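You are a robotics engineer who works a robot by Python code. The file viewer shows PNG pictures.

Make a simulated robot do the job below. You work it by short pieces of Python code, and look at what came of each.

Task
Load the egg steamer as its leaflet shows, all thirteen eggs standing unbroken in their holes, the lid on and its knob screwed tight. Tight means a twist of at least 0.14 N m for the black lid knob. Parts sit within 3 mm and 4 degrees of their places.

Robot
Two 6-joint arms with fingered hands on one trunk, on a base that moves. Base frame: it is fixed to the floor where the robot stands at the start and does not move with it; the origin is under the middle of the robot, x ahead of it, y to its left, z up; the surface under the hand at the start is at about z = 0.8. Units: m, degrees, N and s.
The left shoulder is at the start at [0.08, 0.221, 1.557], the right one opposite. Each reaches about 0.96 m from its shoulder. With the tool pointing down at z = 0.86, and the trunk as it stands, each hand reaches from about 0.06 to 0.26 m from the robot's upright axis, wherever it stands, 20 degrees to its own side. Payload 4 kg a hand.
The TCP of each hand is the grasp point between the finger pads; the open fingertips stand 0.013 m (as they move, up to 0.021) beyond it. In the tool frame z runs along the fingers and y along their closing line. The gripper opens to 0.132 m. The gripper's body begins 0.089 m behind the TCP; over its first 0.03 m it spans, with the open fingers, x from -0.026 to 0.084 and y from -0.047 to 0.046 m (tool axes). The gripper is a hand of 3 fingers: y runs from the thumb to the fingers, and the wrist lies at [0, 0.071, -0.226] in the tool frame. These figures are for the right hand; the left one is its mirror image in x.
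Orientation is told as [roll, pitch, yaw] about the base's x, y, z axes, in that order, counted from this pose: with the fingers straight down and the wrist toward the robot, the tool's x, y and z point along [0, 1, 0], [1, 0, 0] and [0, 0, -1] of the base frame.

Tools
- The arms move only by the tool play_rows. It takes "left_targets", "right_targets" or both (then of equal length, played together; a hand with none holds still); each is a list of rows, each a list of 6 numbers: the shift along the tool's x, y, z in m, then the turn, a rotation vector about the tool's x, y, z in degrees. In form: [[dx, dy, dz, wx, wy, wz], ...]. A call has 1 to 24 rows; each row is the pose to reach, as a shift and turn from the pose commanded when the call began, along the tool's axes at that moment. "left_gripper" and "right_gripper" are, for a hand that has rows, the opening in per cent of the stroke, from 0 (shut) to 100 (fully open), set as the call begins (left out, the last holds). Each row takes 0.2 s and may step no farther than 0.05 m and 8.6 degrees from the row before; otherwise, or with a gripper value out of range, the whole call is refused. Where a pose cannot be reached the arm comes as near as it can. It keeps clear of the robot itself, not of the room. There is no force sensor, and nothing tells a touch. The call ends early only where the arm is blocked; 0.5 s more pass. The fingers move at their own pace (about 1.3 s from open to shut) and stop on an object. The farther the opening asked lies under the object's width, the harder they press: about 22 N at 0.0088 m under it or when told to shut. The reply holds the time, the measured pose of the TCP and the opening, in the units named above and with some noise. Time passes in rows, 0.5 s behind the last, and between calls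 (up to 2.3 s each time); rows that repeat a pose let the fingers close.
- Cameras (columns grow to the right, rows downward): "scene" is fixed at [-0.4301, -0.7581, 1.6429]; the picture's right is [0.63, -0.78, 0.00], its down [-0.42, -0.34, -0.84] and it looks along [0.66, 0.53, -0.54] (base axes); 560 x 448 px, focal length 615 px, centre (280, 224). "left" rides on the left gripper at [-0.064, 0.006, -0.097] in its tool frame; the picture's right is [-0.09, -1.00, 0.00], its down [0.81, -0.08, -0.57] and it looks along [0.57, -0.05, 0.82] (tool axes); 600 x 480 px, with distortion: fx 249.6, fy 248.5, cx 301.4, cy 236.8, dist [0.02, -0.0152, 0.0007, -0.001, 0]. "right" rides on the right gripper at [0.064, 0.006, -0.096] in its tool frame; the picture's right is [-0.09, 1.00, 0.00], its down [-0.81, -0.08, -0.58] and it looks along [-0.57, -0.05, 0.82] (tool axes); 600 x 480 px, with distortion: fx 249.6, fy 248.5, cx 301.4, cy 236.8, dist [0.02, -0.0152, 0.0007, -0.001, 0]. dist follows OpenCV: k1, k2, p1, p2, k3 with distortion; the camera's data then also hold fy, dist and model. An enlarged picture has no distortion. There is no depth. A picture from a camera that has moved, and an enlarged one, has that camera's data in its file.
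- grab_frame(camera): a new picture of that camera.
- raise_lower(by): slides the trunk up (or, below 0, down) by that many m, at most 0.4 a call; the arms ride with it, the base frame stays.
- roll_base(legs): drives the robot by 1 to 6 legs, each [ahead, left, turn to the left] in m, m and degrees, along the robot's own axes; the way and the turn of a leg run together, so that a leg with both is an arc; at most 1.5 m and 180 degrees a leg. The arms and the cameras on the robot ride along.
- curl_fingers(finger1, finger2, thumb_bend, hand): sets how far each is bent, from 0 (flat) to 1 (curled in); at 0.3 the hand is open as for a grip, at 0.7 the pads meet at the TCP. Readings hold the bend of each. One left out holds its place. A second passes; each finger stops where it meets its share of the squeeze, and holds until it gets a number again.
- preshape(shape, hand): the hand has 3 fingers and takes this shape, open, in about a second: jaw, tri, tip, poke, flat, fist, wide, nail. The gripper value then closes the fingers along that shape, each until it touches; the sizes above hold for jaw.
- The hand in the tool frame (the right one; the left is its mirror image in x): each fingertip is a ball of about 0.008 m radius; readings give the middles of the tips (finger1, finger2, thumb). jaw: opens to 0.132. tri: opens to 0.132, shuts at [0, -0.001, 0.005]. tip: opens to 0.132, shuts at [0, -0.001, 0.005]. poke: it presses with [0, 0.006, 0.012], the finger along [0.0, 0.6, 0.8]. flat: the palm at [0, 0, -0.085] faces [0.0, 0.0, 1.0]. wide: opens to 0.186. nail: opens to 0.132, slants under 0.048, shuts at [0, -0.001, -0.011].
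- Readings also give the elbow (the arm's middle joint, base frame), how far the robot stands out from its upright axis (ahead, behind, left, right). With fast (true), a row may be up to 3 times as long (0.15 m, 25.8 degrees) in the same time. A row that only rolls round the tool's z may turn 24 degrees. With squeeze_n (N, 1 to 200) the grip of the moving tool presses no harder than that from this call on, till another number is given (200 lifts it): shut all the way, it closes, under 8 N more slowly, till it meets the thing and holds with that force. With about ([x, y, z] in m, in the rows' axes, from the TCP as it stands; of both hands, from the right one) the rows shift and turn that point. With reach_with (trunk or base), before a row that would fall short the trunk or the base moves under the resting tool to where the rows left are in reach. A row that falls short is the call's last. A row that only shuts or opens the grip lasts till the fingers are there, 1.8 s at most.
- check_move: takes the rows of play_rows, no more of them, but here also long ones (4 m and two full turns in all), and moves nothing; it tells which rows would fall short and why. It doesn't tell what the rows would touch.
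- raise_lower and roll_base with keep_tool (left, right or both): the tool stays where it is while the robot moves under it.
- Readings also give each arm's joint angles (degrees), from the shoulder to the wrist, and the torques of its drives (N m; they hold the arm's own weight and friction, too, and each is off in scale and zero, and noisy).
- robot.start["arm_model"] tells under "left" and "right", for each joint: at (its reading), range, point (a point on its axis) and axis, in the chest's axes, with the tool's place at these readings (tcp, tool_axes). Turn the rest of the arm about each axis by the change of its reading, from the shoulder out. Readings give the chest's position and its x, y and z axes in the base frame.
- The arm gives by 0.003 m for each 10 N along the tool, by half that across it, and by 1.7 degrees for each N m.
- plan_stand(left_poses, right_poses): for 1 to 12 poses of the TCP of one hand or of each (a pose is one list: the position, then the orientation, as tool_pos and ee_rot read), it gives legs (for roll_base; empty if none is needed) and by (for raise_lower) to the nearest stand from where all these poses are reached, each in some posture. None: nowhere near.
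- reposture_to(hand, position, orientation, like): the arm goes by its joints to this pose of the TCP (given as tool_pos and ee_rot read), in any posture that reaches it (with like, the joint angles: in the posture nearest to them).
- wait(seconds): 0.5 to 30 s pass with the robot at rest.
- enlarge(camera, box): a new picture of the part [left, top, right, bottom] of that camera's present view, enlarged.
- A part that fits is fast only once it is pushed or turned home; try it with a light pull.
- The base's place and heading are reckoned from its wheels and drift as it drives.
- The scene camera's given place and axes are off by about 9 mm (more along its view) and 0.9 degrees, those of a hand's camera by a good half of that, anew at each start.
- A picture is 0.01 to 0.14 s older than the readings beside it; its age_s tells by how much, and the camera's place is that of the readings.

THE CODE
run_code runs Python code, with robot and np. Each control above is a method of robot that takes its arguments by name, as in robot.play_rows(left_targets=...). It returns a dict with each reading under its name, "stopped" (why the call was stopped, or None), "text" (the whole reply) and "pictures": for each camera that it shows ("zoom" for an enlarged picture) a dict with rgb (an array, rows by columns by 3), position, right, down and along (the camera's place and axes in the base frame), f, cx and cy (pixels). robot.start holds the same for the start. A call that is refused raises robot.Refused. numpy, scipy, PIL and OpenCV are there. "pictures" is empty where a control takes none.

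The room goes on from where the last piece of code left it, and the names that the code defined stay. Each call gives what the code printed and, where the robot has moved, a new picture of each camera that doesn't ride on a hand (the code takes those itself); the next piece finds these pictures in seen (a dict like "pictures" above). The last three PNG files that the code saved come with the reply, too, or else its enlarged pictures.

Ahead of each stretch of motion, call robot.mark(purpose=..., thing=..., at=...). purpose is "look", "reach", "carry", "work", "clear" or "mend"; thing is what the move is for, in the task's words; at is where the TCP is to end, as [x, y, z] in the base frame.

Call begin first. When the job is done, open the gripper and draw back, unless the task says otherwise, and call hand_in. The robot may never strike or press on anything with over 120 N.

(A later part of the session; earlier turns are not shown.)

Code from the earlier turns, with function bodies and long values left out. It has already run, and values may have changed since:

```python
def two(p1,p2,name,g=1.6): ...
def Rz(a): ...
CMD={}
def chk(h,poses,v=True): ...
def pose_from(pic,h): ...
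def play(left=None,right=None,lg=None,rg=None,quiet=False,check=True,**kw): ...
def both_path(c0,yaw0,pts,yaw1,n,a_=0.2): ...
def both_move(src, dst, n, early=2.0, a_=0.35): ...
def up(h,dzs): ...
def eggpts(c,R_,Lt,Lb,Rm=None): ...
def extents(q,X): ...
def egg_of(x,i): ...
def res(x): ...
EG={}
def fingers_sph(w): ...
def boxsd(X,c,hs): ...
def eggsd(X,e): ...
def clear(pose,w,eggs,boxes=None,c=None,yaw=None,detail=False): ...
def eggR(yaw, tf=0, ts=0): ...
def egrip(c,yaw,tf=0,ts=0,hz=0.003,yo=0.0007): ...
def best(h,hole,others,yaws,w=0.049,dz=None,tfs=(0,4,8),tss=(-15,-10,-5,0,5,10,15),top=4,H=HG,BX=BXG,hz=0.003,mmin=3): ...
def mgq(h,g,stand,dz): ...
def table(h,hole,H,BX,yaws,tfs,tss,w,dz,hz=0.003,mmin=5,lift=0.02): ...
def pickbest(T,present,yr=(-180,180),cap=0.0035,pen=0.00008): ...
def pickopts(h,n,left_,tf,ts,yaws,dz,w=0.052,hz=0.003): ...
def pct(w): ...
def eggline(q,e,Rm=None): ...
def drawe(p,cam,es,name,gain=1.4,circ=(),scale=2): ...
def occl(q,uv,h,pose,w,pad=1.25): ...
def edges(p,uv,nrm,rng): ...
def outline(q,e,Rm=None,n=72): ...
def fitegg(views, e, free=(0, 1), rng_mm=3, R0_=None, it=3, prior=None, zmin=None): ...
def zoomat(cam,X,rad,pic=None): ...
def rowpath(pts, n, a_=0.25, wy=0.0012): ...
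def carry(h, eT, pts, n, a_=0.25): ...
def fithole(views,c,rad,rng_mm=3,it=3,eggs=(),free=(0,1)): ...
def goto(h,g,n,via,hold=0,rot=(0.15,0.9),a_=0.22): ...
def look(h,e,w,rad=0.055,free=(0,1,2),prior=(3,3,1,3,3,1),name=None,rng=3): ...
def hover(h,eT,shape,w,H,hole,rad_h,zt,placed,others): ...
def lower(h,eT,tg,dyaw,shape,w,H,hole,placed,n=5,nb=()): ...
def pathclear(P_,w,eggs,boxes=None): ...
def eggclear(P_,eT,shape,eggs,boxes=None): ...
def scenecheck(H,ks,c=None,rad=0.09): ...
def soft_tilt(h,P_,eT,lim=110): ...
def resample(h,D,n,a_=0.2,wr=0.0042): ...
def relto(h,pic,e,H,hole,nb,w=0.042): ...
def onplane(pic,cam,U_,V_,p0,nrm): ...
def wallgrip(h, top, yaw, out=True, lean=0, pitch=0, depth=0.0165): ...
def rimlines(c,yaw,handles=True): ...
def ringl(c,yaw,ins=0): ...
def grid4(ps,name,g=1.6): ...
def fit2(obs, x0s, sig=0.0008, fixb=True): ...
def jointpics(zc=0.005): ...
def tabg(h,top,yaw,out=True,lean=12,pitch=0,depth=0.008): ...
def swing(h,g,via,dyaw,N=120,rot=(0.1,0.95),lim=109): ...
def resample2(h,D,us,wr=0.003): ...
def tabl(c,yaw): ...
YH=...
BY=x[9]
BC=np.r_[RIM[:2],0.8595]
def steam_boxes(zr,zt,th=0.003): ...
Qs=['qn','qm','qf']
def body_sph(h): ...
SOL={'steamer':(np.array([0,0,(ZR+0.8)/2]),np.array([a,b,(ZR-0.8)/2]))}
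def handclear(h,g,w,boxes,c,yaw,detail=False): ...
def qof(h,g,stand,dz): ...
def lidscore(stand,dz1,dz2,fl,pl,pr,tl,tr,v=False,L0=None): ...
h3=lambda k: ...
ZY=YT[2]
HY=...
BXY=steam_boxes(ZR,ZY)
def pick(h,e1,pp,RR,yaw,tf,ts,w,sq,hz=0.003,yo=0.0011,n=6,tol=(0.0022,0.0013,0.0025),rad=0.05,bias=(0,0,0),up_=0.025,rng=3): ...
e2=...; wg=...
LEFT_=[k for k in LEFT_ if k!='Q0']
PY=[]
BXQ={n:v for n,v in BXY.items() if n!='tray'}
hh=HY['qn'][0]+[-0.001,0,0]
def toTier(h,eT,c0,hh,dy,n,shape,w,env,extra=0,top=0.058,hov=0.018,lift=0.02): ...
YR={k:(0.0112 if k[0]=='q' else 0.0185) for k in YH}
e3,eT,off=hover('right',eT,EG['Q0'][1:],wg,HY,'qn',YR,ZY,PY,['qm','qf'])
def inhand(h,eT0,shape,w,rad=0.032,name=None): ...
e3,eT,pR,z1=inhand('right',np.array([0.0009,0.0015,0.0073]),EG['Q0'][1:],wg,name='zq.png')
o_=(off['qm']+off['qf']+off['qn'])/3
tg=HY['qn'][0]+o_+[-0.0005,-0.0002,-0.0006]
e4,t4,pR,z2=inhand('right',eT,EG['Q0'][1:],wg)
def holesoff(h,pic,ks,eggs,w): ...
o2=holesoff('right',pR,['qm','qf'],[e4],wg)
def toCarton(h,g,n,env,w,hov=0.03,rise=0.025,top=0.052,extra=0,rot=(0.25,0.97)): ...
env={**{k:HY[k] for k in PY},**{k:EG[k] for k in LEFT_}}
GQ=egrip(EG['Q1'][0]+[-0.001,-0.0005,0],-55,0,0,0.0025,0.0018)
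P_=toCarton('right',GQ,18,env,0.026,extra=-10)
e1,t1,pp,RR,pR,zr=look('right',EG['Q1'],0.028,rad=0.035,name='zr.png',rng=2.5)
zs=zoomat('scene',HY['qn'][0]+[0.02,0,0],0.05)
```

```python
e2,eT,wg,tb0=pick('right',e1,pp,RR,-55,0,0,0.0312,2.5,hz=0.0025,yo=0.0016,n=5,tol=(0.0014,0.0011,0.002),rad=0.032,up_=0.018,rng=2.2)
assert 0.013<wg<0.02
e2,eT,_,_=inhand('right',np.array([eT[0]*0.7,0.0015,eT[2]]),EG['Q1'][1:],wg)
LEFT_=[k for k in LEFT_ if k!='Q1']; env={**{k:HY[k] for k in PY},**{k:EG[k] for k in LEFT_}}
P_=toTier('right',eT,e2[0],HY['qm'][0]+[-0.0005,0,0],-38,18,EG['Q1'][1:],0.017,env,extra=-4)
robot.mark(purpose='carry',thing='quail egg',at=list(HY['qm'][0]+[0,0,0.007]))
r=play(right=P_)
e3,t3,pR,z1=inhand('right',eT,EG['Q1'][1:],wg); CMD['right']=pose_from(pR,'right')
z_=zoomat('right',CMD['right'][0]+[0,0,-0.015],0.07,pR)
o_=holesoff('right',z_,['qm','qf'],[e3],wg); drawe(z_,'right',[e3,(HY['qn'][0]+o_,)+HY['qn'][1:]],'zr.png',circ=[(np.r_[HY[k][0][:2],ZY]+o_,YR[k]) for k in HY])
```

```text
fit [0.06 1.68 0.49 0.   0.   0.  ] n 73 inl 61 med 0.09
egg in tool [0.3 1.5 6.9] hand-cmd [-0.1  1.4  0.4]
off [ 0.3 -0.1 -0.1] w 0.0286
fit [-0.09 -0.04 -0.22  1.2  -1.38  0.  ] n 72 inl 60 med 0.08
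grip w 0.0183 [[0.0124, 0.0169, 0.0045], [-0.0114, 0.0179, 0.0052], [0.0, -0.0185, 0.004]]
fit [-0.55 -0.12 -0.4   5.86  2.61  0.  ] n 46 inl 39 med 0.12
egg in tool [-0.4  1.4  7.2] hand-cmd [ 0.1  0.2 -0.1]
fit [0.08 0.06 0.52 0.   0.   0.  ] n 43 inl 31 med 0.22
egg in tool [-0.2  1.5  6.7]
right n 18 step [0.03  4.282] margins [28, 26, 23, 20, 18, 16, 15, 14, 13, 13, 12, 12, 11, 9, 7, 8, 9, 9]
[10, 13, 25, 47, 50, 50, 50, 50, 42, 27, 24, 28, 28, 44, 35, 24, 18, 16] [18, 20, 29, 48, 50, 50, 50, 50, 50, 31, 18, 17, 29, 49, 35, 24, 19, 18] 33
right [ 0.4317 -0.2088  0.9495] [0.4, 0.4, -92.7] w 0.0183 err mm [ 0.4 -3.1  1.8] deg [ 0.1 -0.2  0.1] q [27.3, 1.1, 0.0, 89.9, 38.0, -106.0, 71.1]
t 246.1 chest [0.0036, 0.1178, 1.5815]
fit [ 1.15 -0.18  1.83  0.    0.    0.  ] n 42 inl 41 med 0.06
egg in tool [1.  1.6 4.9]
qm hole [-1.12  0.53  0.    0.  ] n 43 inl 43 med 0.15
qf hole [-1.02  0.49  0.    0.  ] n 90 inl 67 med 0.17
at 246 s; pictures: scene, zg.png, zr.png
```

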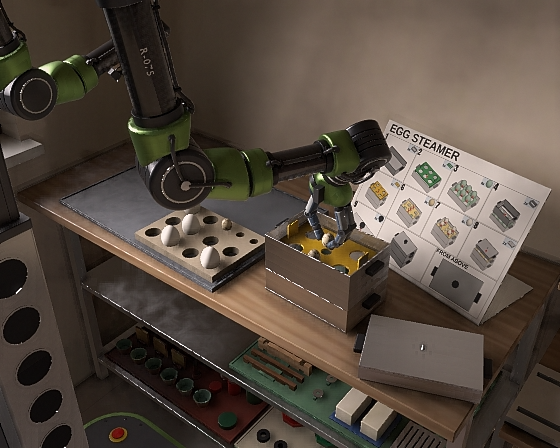

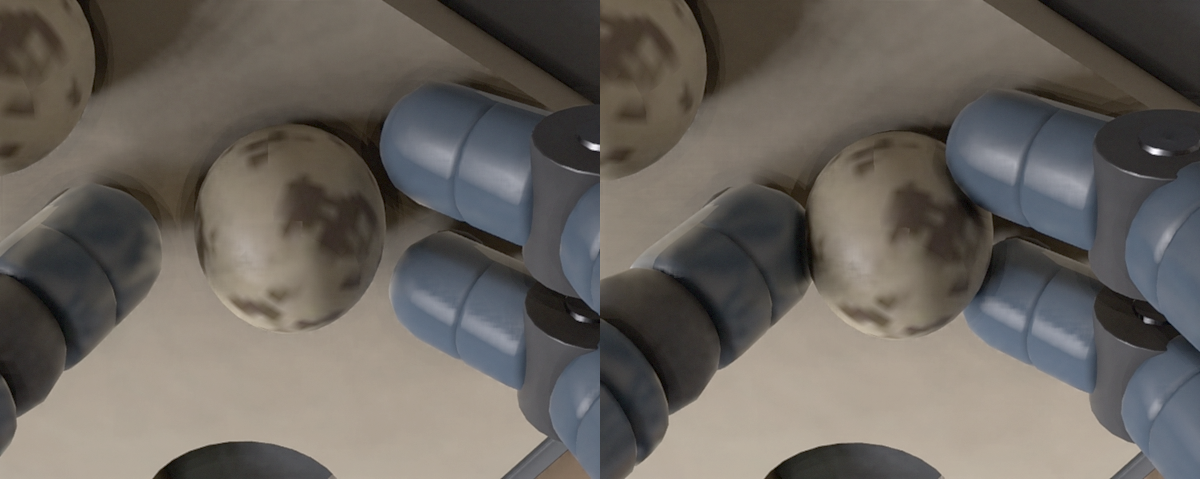

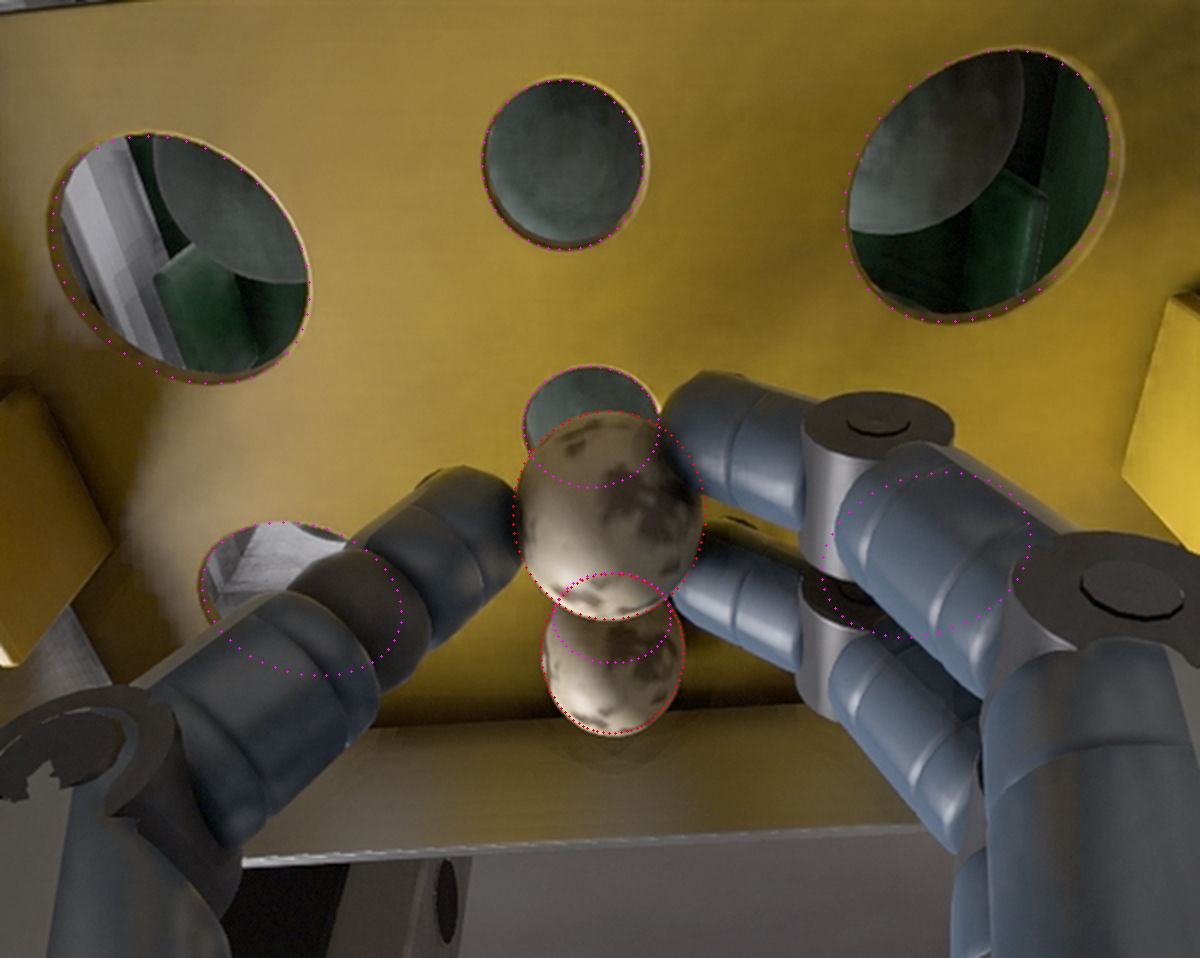

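```python
eT=np.array([0.0001,0.0015,0.0067])
tg=HY['qm'][0]+o_+[-0.0004,-0.0003,-0.0004]
P_=carry('right',eT,[np.r_[tg+[0,0,0.009],0],np.r_[tg,0]],5,0.4); r=play(right=P_)
e4,t4,pR,z2=inhand('right',eT,EG['Q1'][1:],wg); pp,RR=pose_from(pR,'right')
o2=holesoff('right',pR,['qf'],[e4],wg); print('egg vs hole',np.round((pp+RR@eT-HY['qm'][0]-o2)*1000,1)); two(z1,z2,'zl.png')
zs=zoomat('scene',HY['qm'][0],0.035); drawe(zs,'scene',[HY['qm']],'zs.png')
```

```text
right [ 0.4294 -0.205   0.9291] [0.4, 0.4, -92.7] w 0.0185 err mm [-0.6  0.5 -0.2] deg [ 0.  -0.1 -0. ] q [27.0, 0.9, 0.0, 86.8, 37.5, -103.3, 69.3]
t 247.5 chest [0.0035, 0.1178, 1.5816]
fit [ 2.18 -0.84  3.54  0.    0.    0.  ] n 43 inl 40 med 0.07
egg in tool [2.3 2.2 3.2]
qf hole [-2.18  0.41  0.    0.  ] n 90 inl 61 med 0.18
egg vs hole [-0.1  0.2 -0.2]
at 247 s; pictures: scene, zl.png, zs.png
```

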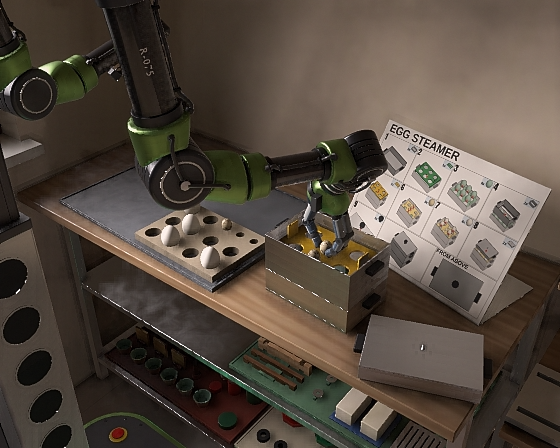

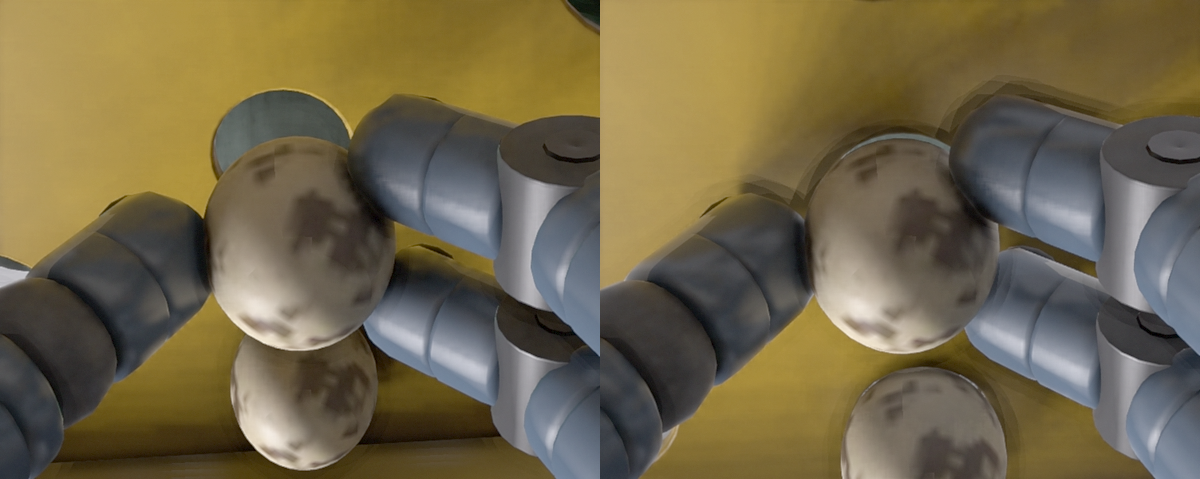

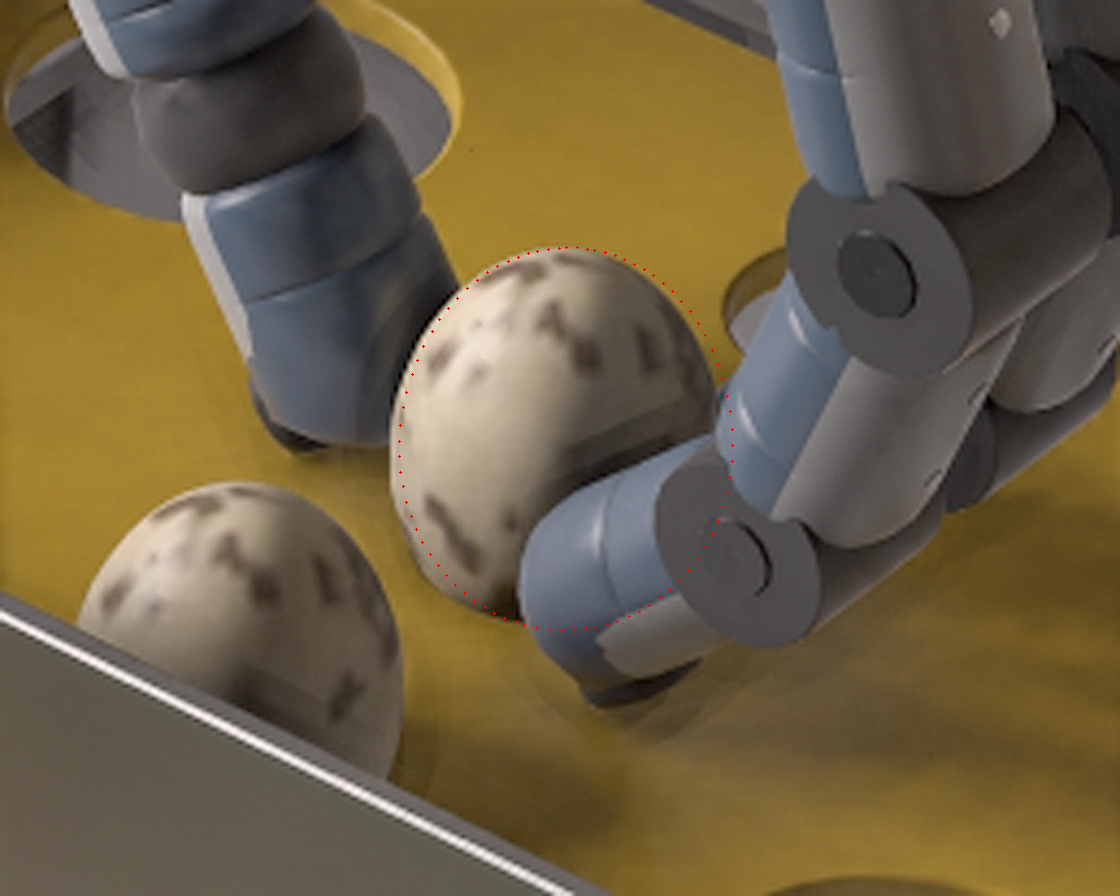

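```python
r=play(right=[(CMD['right'][0]+[0.0006,-0.0002,-0.0009],CMD['right'][1])],quiet=True)
e4,t4,pR,z3=inhand('right',eT,EG['Q1'][1:],wg); two(z2,z3,'zl.png')
PY.append('qm'); env={**{k:HY[k] for k in PY},**{k:EG[k] for k in LEFT_}}
pickopts('right','Q2',LEFT_,0,0,(-105,-100,-90,-80),0.025,w=0.031)
GQ=egrip(EG['Q2'][0]+[-0.001,-0.001,0],-98,0,0,0.0025,0.0016)
P_=toCarton('right',GQ,18,env,0.026,extra=-3)
robot.mark(purpose='reach',thing='quail egg',at=list(GQ[0]))
r=play(right=P_,rg=pct(0.0275))
e1,t1,pp,RR,pR,zr=look('right',EG['Q2'],0.028,rad=0.035,name='zr.png',rng=2.5)
zs=zoomat('scene',HY['qm'][0],0.04); drawe(zs,'scene',[HY['qn'],HY['qm']],'zs.png')
```

```text
fit [ 1.78 -0.73  3.15  0.    0.    0.  ] n 43 inl 39 med 0.07
egg in tool [1.9 2.1 3.6]
Q2  [-105 c46 m50 j2 7] [-100 c43 m47 j2 8] [-90 c37 m41 j2 10] [-80 c31 m34 j2 12]
right n 19 step [0.029 1.6  ] margins [12, 11, 10, 9, 8, 11, 14, 17, 20, 23, 26, 30, 34, 39, 43, 48, 51, 52, 53]
[1, 2, 5, 15, 27, 27, 21, 20, 22, 35, 50, 50, 50, 50, 50, 41, 26, 18, 16] 31
right [0.4675 0.1053 0.8718] [0.0, -0.3, -98.2] w 0.0279 err mm [ 0.2 -0.6 -1.2] deg [-0.3  0.  -0.2] q [-20.4, 5.7, 0.0, 71.4, 39.5, -61.9, 104.0]
t 252.8 chest [0.0036, 0.1186, 1.5812]
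fit [-0.64 -0.61  0.5   0.    0.    0.  ] n 75 inl 68 med 0.07
egg in tool [ 1.   0.9 35.5] hand-cmd [-0.7 -0.1 -1. ]
at 253 s; pictures: scene, zl.png, zr.png, zs.png
```

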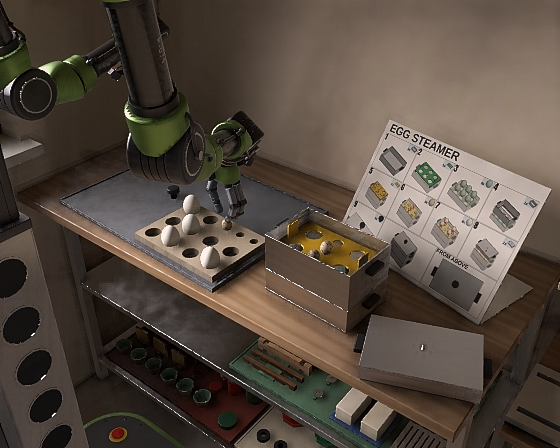

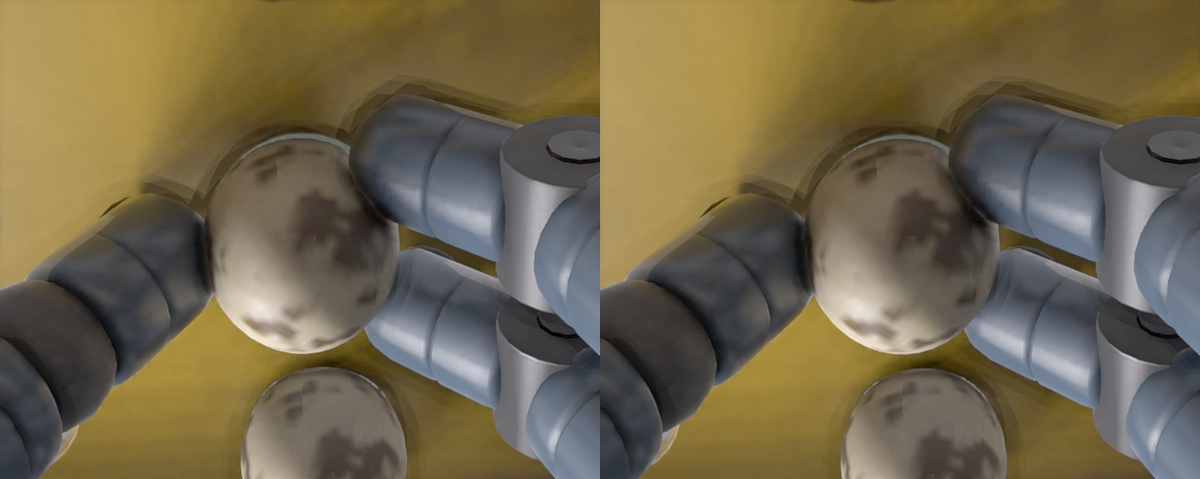

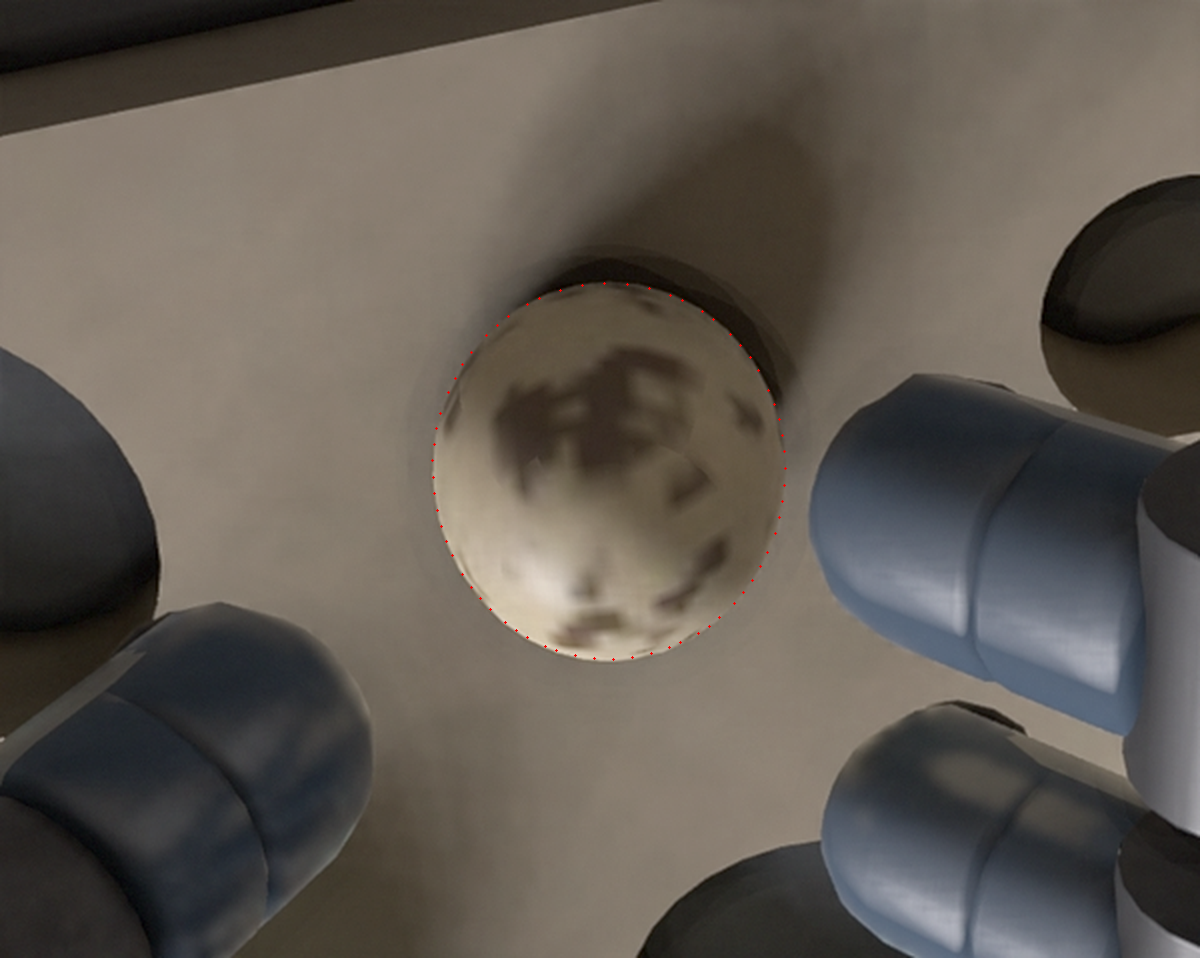

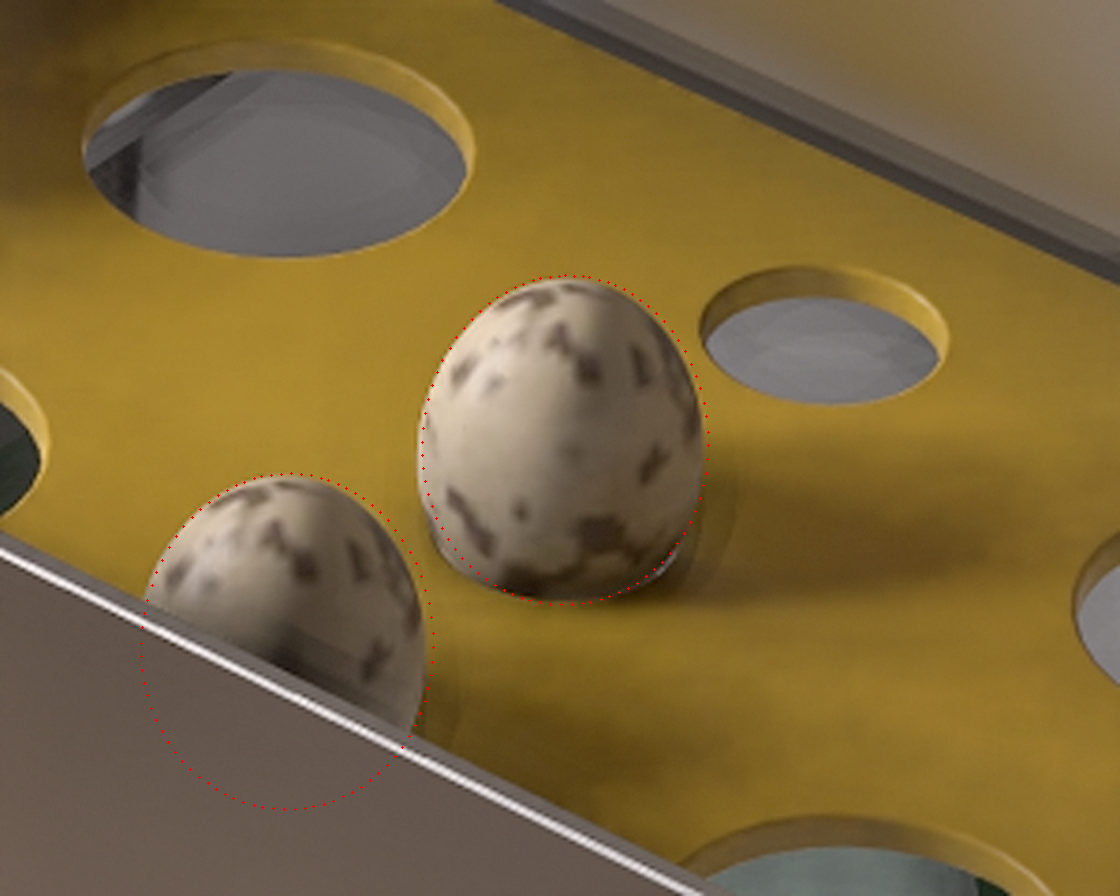

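```python
e2,eT,wg,tb0=pick('right',e1,pp,RR,-98,0,0,None,2.5,hz=0.0025,yo=0.0016,n=5,tol=(0.0014,0.0011,0.002),rad=0.032,up_=0.018,rng=2.2)
assert 0.013<wg<0.02
eT=np.array([np.clip(eT[0],-0.001,0.001)*0.7,0.0015,np.clip(eT[2],0.0058,0.008)]); print(eT)
LEFT_=[k for k in LEFT_ if k!='Q2']; env={**{k:HY[k] for k in PY},**{k:EG[k] for k in LEFT_}}
P_=toTier('right',eT,CMD['right'][0]+CMD['right'][1]@eT,HY['qf'][0]+[-0.001,0.001,0],-5,18,EG['Q2'][1:],0.017,env)
robot.mark(purpose='carry',thing='quail egg',at=list(HY['qf'][0]+[0,0,0.007]))
r=play(right=P_)
e3,t3,pR,z1=inhand('right',eT,EG['Q2'][1:],wg); CMD['right']=pose_from(pR,'right')
z_=zoomat('right',CMD['right'][0]+[0,0,-0.015],0.07,pR)
o_=holesoff('right',z_,['qf'],[e3],wg); holesoff('right',pR,['f+','f-'],[e3],wg); drawe(z_,'right',[e3]+[(HY[k][0]+o_,)+HY[k][1:] for k in PY],'zr.png',circ=[(np.r_[HY[k][0][:2],ZY]+o_,YR[k]) for k in HY])
```

```text
fit [0.87 0.69 1.14 0.   0.   0.  ] n 67 inl 64 med 0.09
egg in tool [0.7 1.9 6.5] hand-cmd [0.2 1.1 0.7]
off [ 0.7  0.3 -0.5] w 0.0279
fit [-0.57  0.13 -1.02 -2.11 -4.56  0.  ] n 68 inl 66 med 0.04
grip w 0.0187 [[0.0117, 0.0166, 0.0044], [-0.012, 0.0168, 0.0047], [-0.0001, -0.0178, 0.004]]
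fit [-0.56  0.5  -0.38 -1.81 -4.34  0.  ] n 46 inl 45 med 0.05
egg in tool [-0.   1.2  7. ] hand-cmd [ 0.1 -0.4  0.1]
[-0.      0.0015  0.007 ]
right n 18 step [0.03  0.548] margins [57, 55, 52, 48, 44, 40, 36, 32, 29, 25, 23, 20, 17, 15, 14, 16, 17, 18]
[44, 46, 50, 50, 50, 50, 50, 50, 50, 33, 25, 27, 35, 35, 27, 15, 11, 11] [50, 50, 50, 50, 50, 50, 50, 50, 50, 39, 20, 21, 32, 32, 26, 18, 15, 15] 34
right [ 0.4741 -0.2069  0.9467] [0.3, -0.1, -103.1] w 0.0185 err mm [ 2.3 -0.2 -1.3] deg [-0.2 -0.   0.2] q [24.8, 5.1, 0.0, 84.9, 39.4, -97.3, 80.8]
t 259.3 chest [0.0038, 0.118, 1.5819]
fit [0.38 0.46 0.54 0.   0.   0.  ] n 47 inl 45 med 0.04
egg in tool [0.3 1.  6.5]
qf hole [-0.98 -0.02  0.    0.  ] n 28 inl 28 med 0.06
f+ hole [-0.5   0.72  0.    0.  ] n 37 inl 29 med 0.16
f- hole [-1.34  0.12  0.    0.  ] n 50 inl 33 med 0.18
at 259 s; pictures: scene, zg.png, zr.png
```

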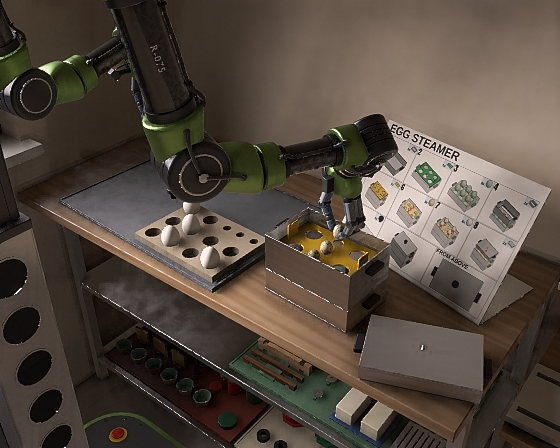

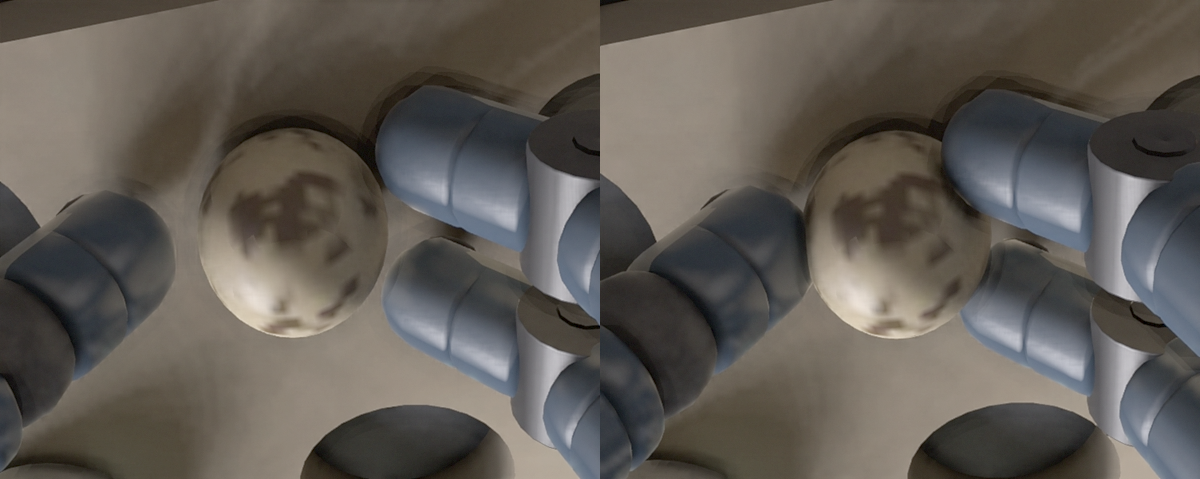

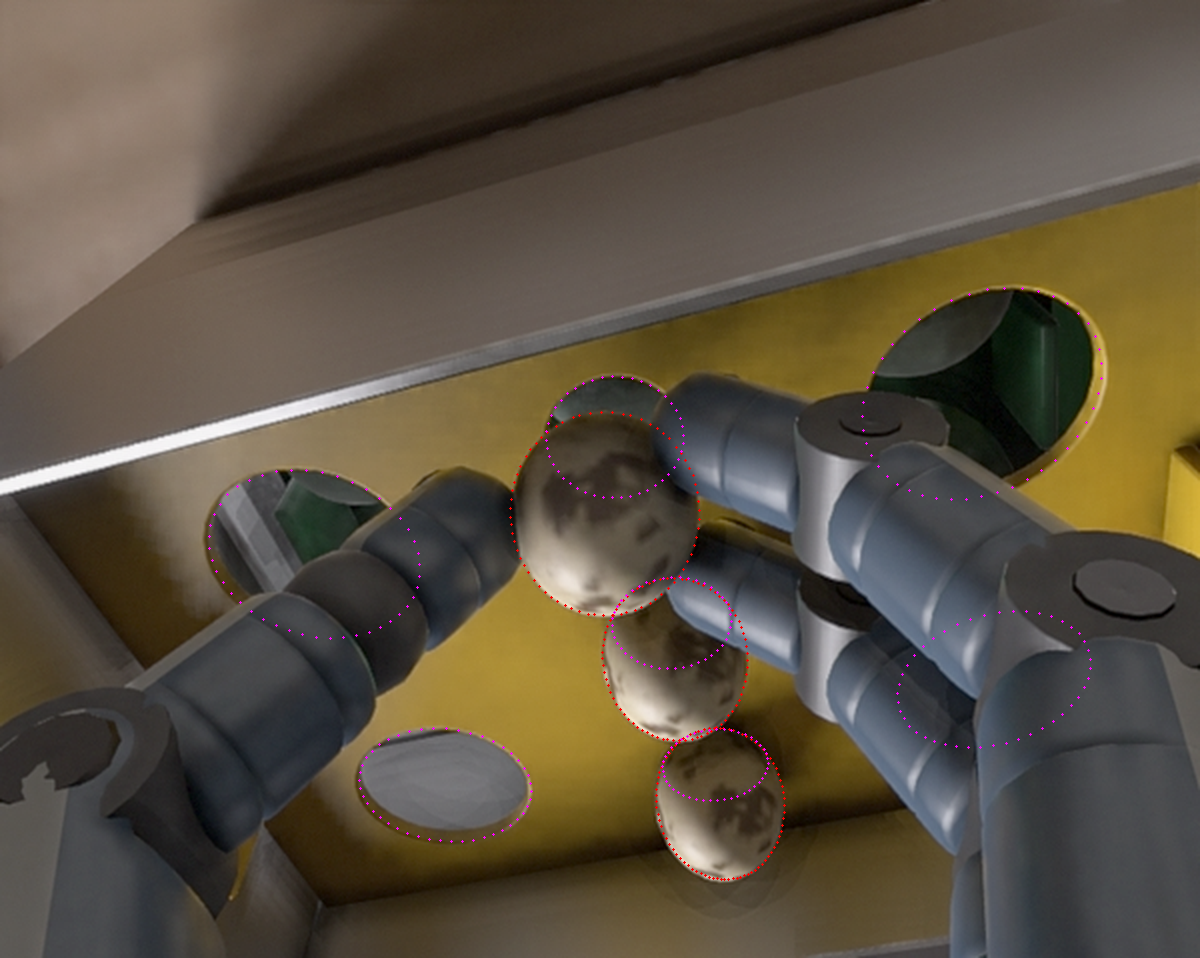

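```python
eT=np.array([0.0001,0.0011,0.0068])
tg=HY['qf'][0]+o_+[0,-0.0002,-0.0005]
P_=carry('right',eT,[np.r_[tg+[0,0,0.009],0],np.r_[tg,0]],5,0.4); r=play(right=P_)
e4,t4,pR,z2=inhand('right',eT,EG['Q2'][1:],wg); pp,RR=pose_from(pR,'right')
o2=holesoff('right',pR,['f+','f-'],[e4],wg); print('egg vs hole',np.round((pp+RR@eT-HY['qf'][0]-o2)*1000,1)); two(z1,z2,'zl.png')
zs=zoomat('scene',HY['qm'][0],0.045); drawe(zs,'scene',[HY[k] for k in Qs],'zs.png')
TW={k:table('right',k,HY,BXY,range(-160,-50,3),(-10,-8,-6,-4,-2,0,2,4,6),(-9,-6,-3,0,3,6,9),0.0425,0.025,hz=0.003,mmin=4) for k in ('n-','f-','n+','f+')}
for k in TW:
    for cap in (0.002,0.003,0.004):
        c=pickbest(TW[k],[j for j in HY if j!=k],cap=cap,pen=0.00008); g=egrip(HY[k][0],*c[1][:3]); print(k,'%.1f'%(c[0]*1000),np.round(c[1]),clear(g,0.0425,{j:HY[j] for j in HY if j!=k},BXY,BC,BY,True))
```

```text
right [ 0.4711 -0.2084  0.9303] [0.3, -0.1, -103.1] w 0.019 err mm [-0.5 -0.2  1. ] deg [-0.2 -0.  -0. ] q [25.0, 5.0, 0.0, 82.2, 39.2, -95.1, 78.7]
t 260.7 chest [0.0035, 0.1179, 1.582]
fit [ 0.41 -0.35  1.15  0.    0.    0.  ] n 44 inl 42 med 0.05
egg in tool [0.6 1.4 5.7]
f+ hole [-1.56  1.35  0.    0.  ] n 32 inl 26 med 0.04
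f- hole [-1.85  0.97  0.    0.  ] n 44 inl 28 med 0.17
egg vs hole [ 0.4 -1.   0.3]
n- 2.1 [-103.  -10.    0.   13.] tab-1:f2.1 end-1:f2.3 tray:t2.9 qn:t6.8
n- 3.1 [-106.  -10.   -6.   18.] tray:t2.9 end-1:f3.1 tab-1:f3.7 side-1:f6.0
n- 3.5 [-106.  -10.   -9.   20.] tray:t2.9 end-1:f3.5 tab-1:f3.7 side-1:f5.3
f- 2.2 [-79. -10.   0.   5.] end-1:f2.2 tray:t2.9 tab-1:f3.1 side+1:f8.1
f- 2.7 [-79. -10.   3.   4.] end-1:f2.7 tray:t2.9 tab-1:f3.1 side+1:f7.3
f- 2.7 [-79. -10.   3.   4.] end-1:f2.7 tray:t2.9 tab-1:f3.1 side+1:f7.3
n+ 2.0 [-73.   0.  -6.   4.] end+1:t2.0 qn:f5.2 tray:f6.7 side-1:t11.0
n+ 3.3 [-73.   2.  -9.   4.] end+1:t3.3 qn:f3.6 tray:f5.1 side-1:t10.7
n+ 3.3 [-73.   2.  -9.   4.] end+1:t3.3 qn:f3.6 tray:f5.1 side-1:t10.7
f+ 5.1 [-127.    0.    0.   36.] end+1:t5.1 side+1:t6.5 tray:f8.0 qf:f10.8
f+ 5.1 [-127.    0.    0.   36.] end+1:t5.1 side+1:t6.5 tray:f8.0 qf:f10.8
f+ 5.1 [-127.    0.    0.   36.] end+1:t5.1 side+1:t6.5 tray:f8.0 qf:f10.8
at 261 s; pictures: scene, zl.png, zs.png
```

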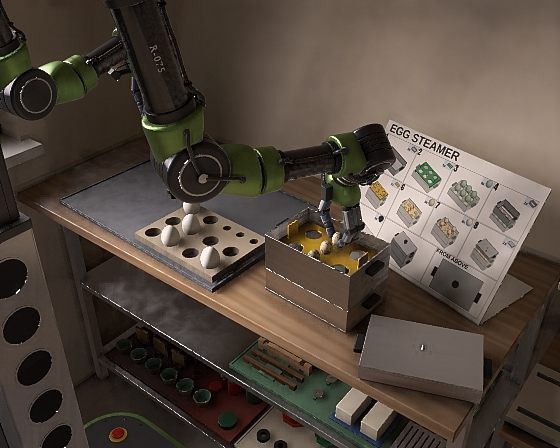

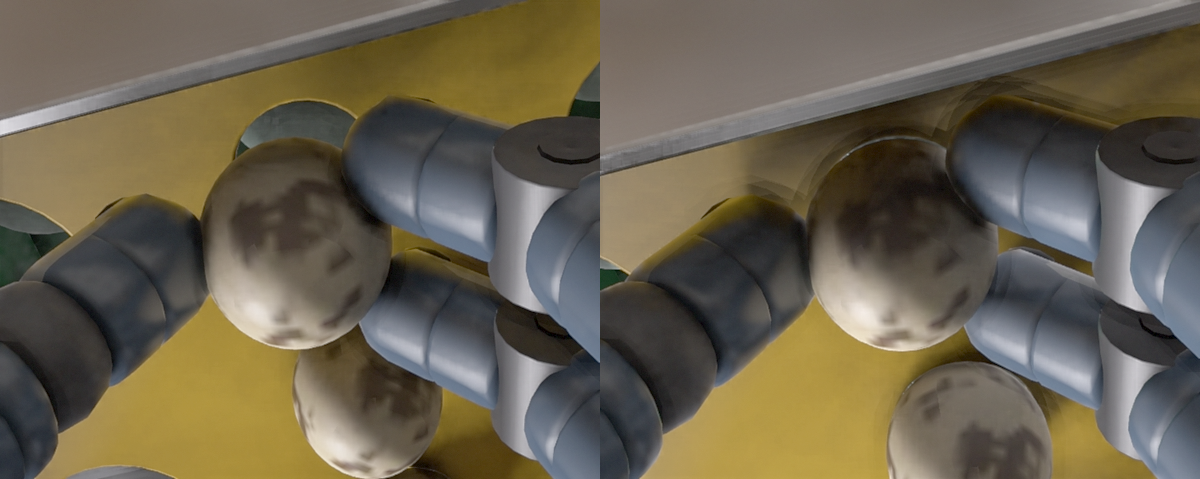

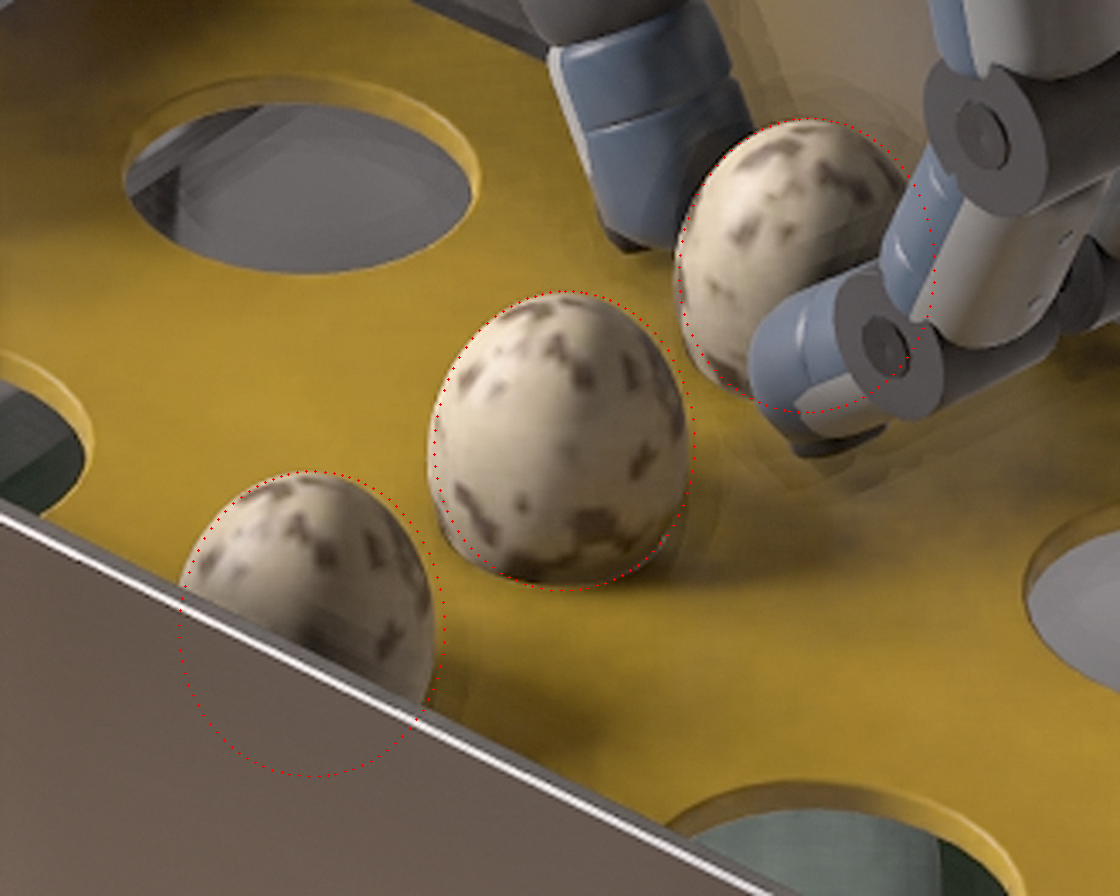

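```python
PY.append('qf'); env={**{k:HY[k] for k in PY},**{k:EG[k] for k in LEFT_}}
pickopts('right','Wf',LEFT_,0,0,(-120,-110,-100,-90),0.025,w=0.048); pickopts('right','W2',LEFT_,2,-8,(-85,-75,-65),0.025,w=0.048)
pickopts('right','Wm',['Wm','W0'],-10,3,(-90,-80,-70),0.025,w=0.048); pickopts('right','W0',['W0'],-10,-6,(-106,-95,-85),0.025,w=0.048)
GW=egrip(EG['Wf'][0]+[-0.001,-0.0005,0],-105,0,0,0.003,0.0012)
P_=toCarton('right',GW,20,env,0.026,hov=0.04)
robot.mark(purpose='reach',thing='white egg',at=list(GW[0]))
r=play(right=P_,rg=pct(0.0275))
e1,t1,pp,RR,pR,zr=look('right',EG['Wf'],0.028,name='zr.png')
zs=zoomat('scene',HY['qm'][0],0.045); drawe(zs,'scene',[HY[k] for k in Qs],'zs.png')
```

```text
Wf  [-120 c21 m22 j2 17] [-110 c22 m36 j2 18] [-100 c26 m47 j2 19] [-90 c31 m43 j2 22]
W2  [-85 c27 m48 j2 -8] [-75 c21 m48 j2 -7] [-65 c15 m40 j2 -5]
Wm  [-90 c50 m41 j2 9] [-80 c50 m37 j2 10] [-70 c50 m32 j2 11]
W0  [-106 c50 m40 j2 -16] [-95 c50 m40 j2 -16] [-85 c50 m41 j2 -15]
right n 21 step [0.033 0.26 ] margins [20, 20, 18, 16, 15, 17, 20, 23, 27, 30, 34, 37, 40, 44, 47, 45, 43, 43, 45, 46, 47]
[1, 2, 6, 16, 29, 31, 24, 22, 30, 50, 50, 50, 50, 50, 50, 50, 50, 40, 24, 15, 13] 33
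right [0.4692 0.231  0.8892] [0.0, 0.0, -105.0] w 0.0277 err mm [-2.9  2.4  0.2] deg [-0. -0.  0.] q [-35.6, 14.0, 0.0, 63.5, 32.5, -49.3, 125.3]
t 266.0 chest [0.0039, 0.1195, 1.5821]
fit [ 0.08  1.4  -2.03  0.    0.    0.  ] n 64 inl 62 med 0.08
egg in tool [ 3.2  1.5 48.3] hand-cmd [-1.9  3.  -1.3]
at 266 s; pictures: scene, zr.png, zs.png
```

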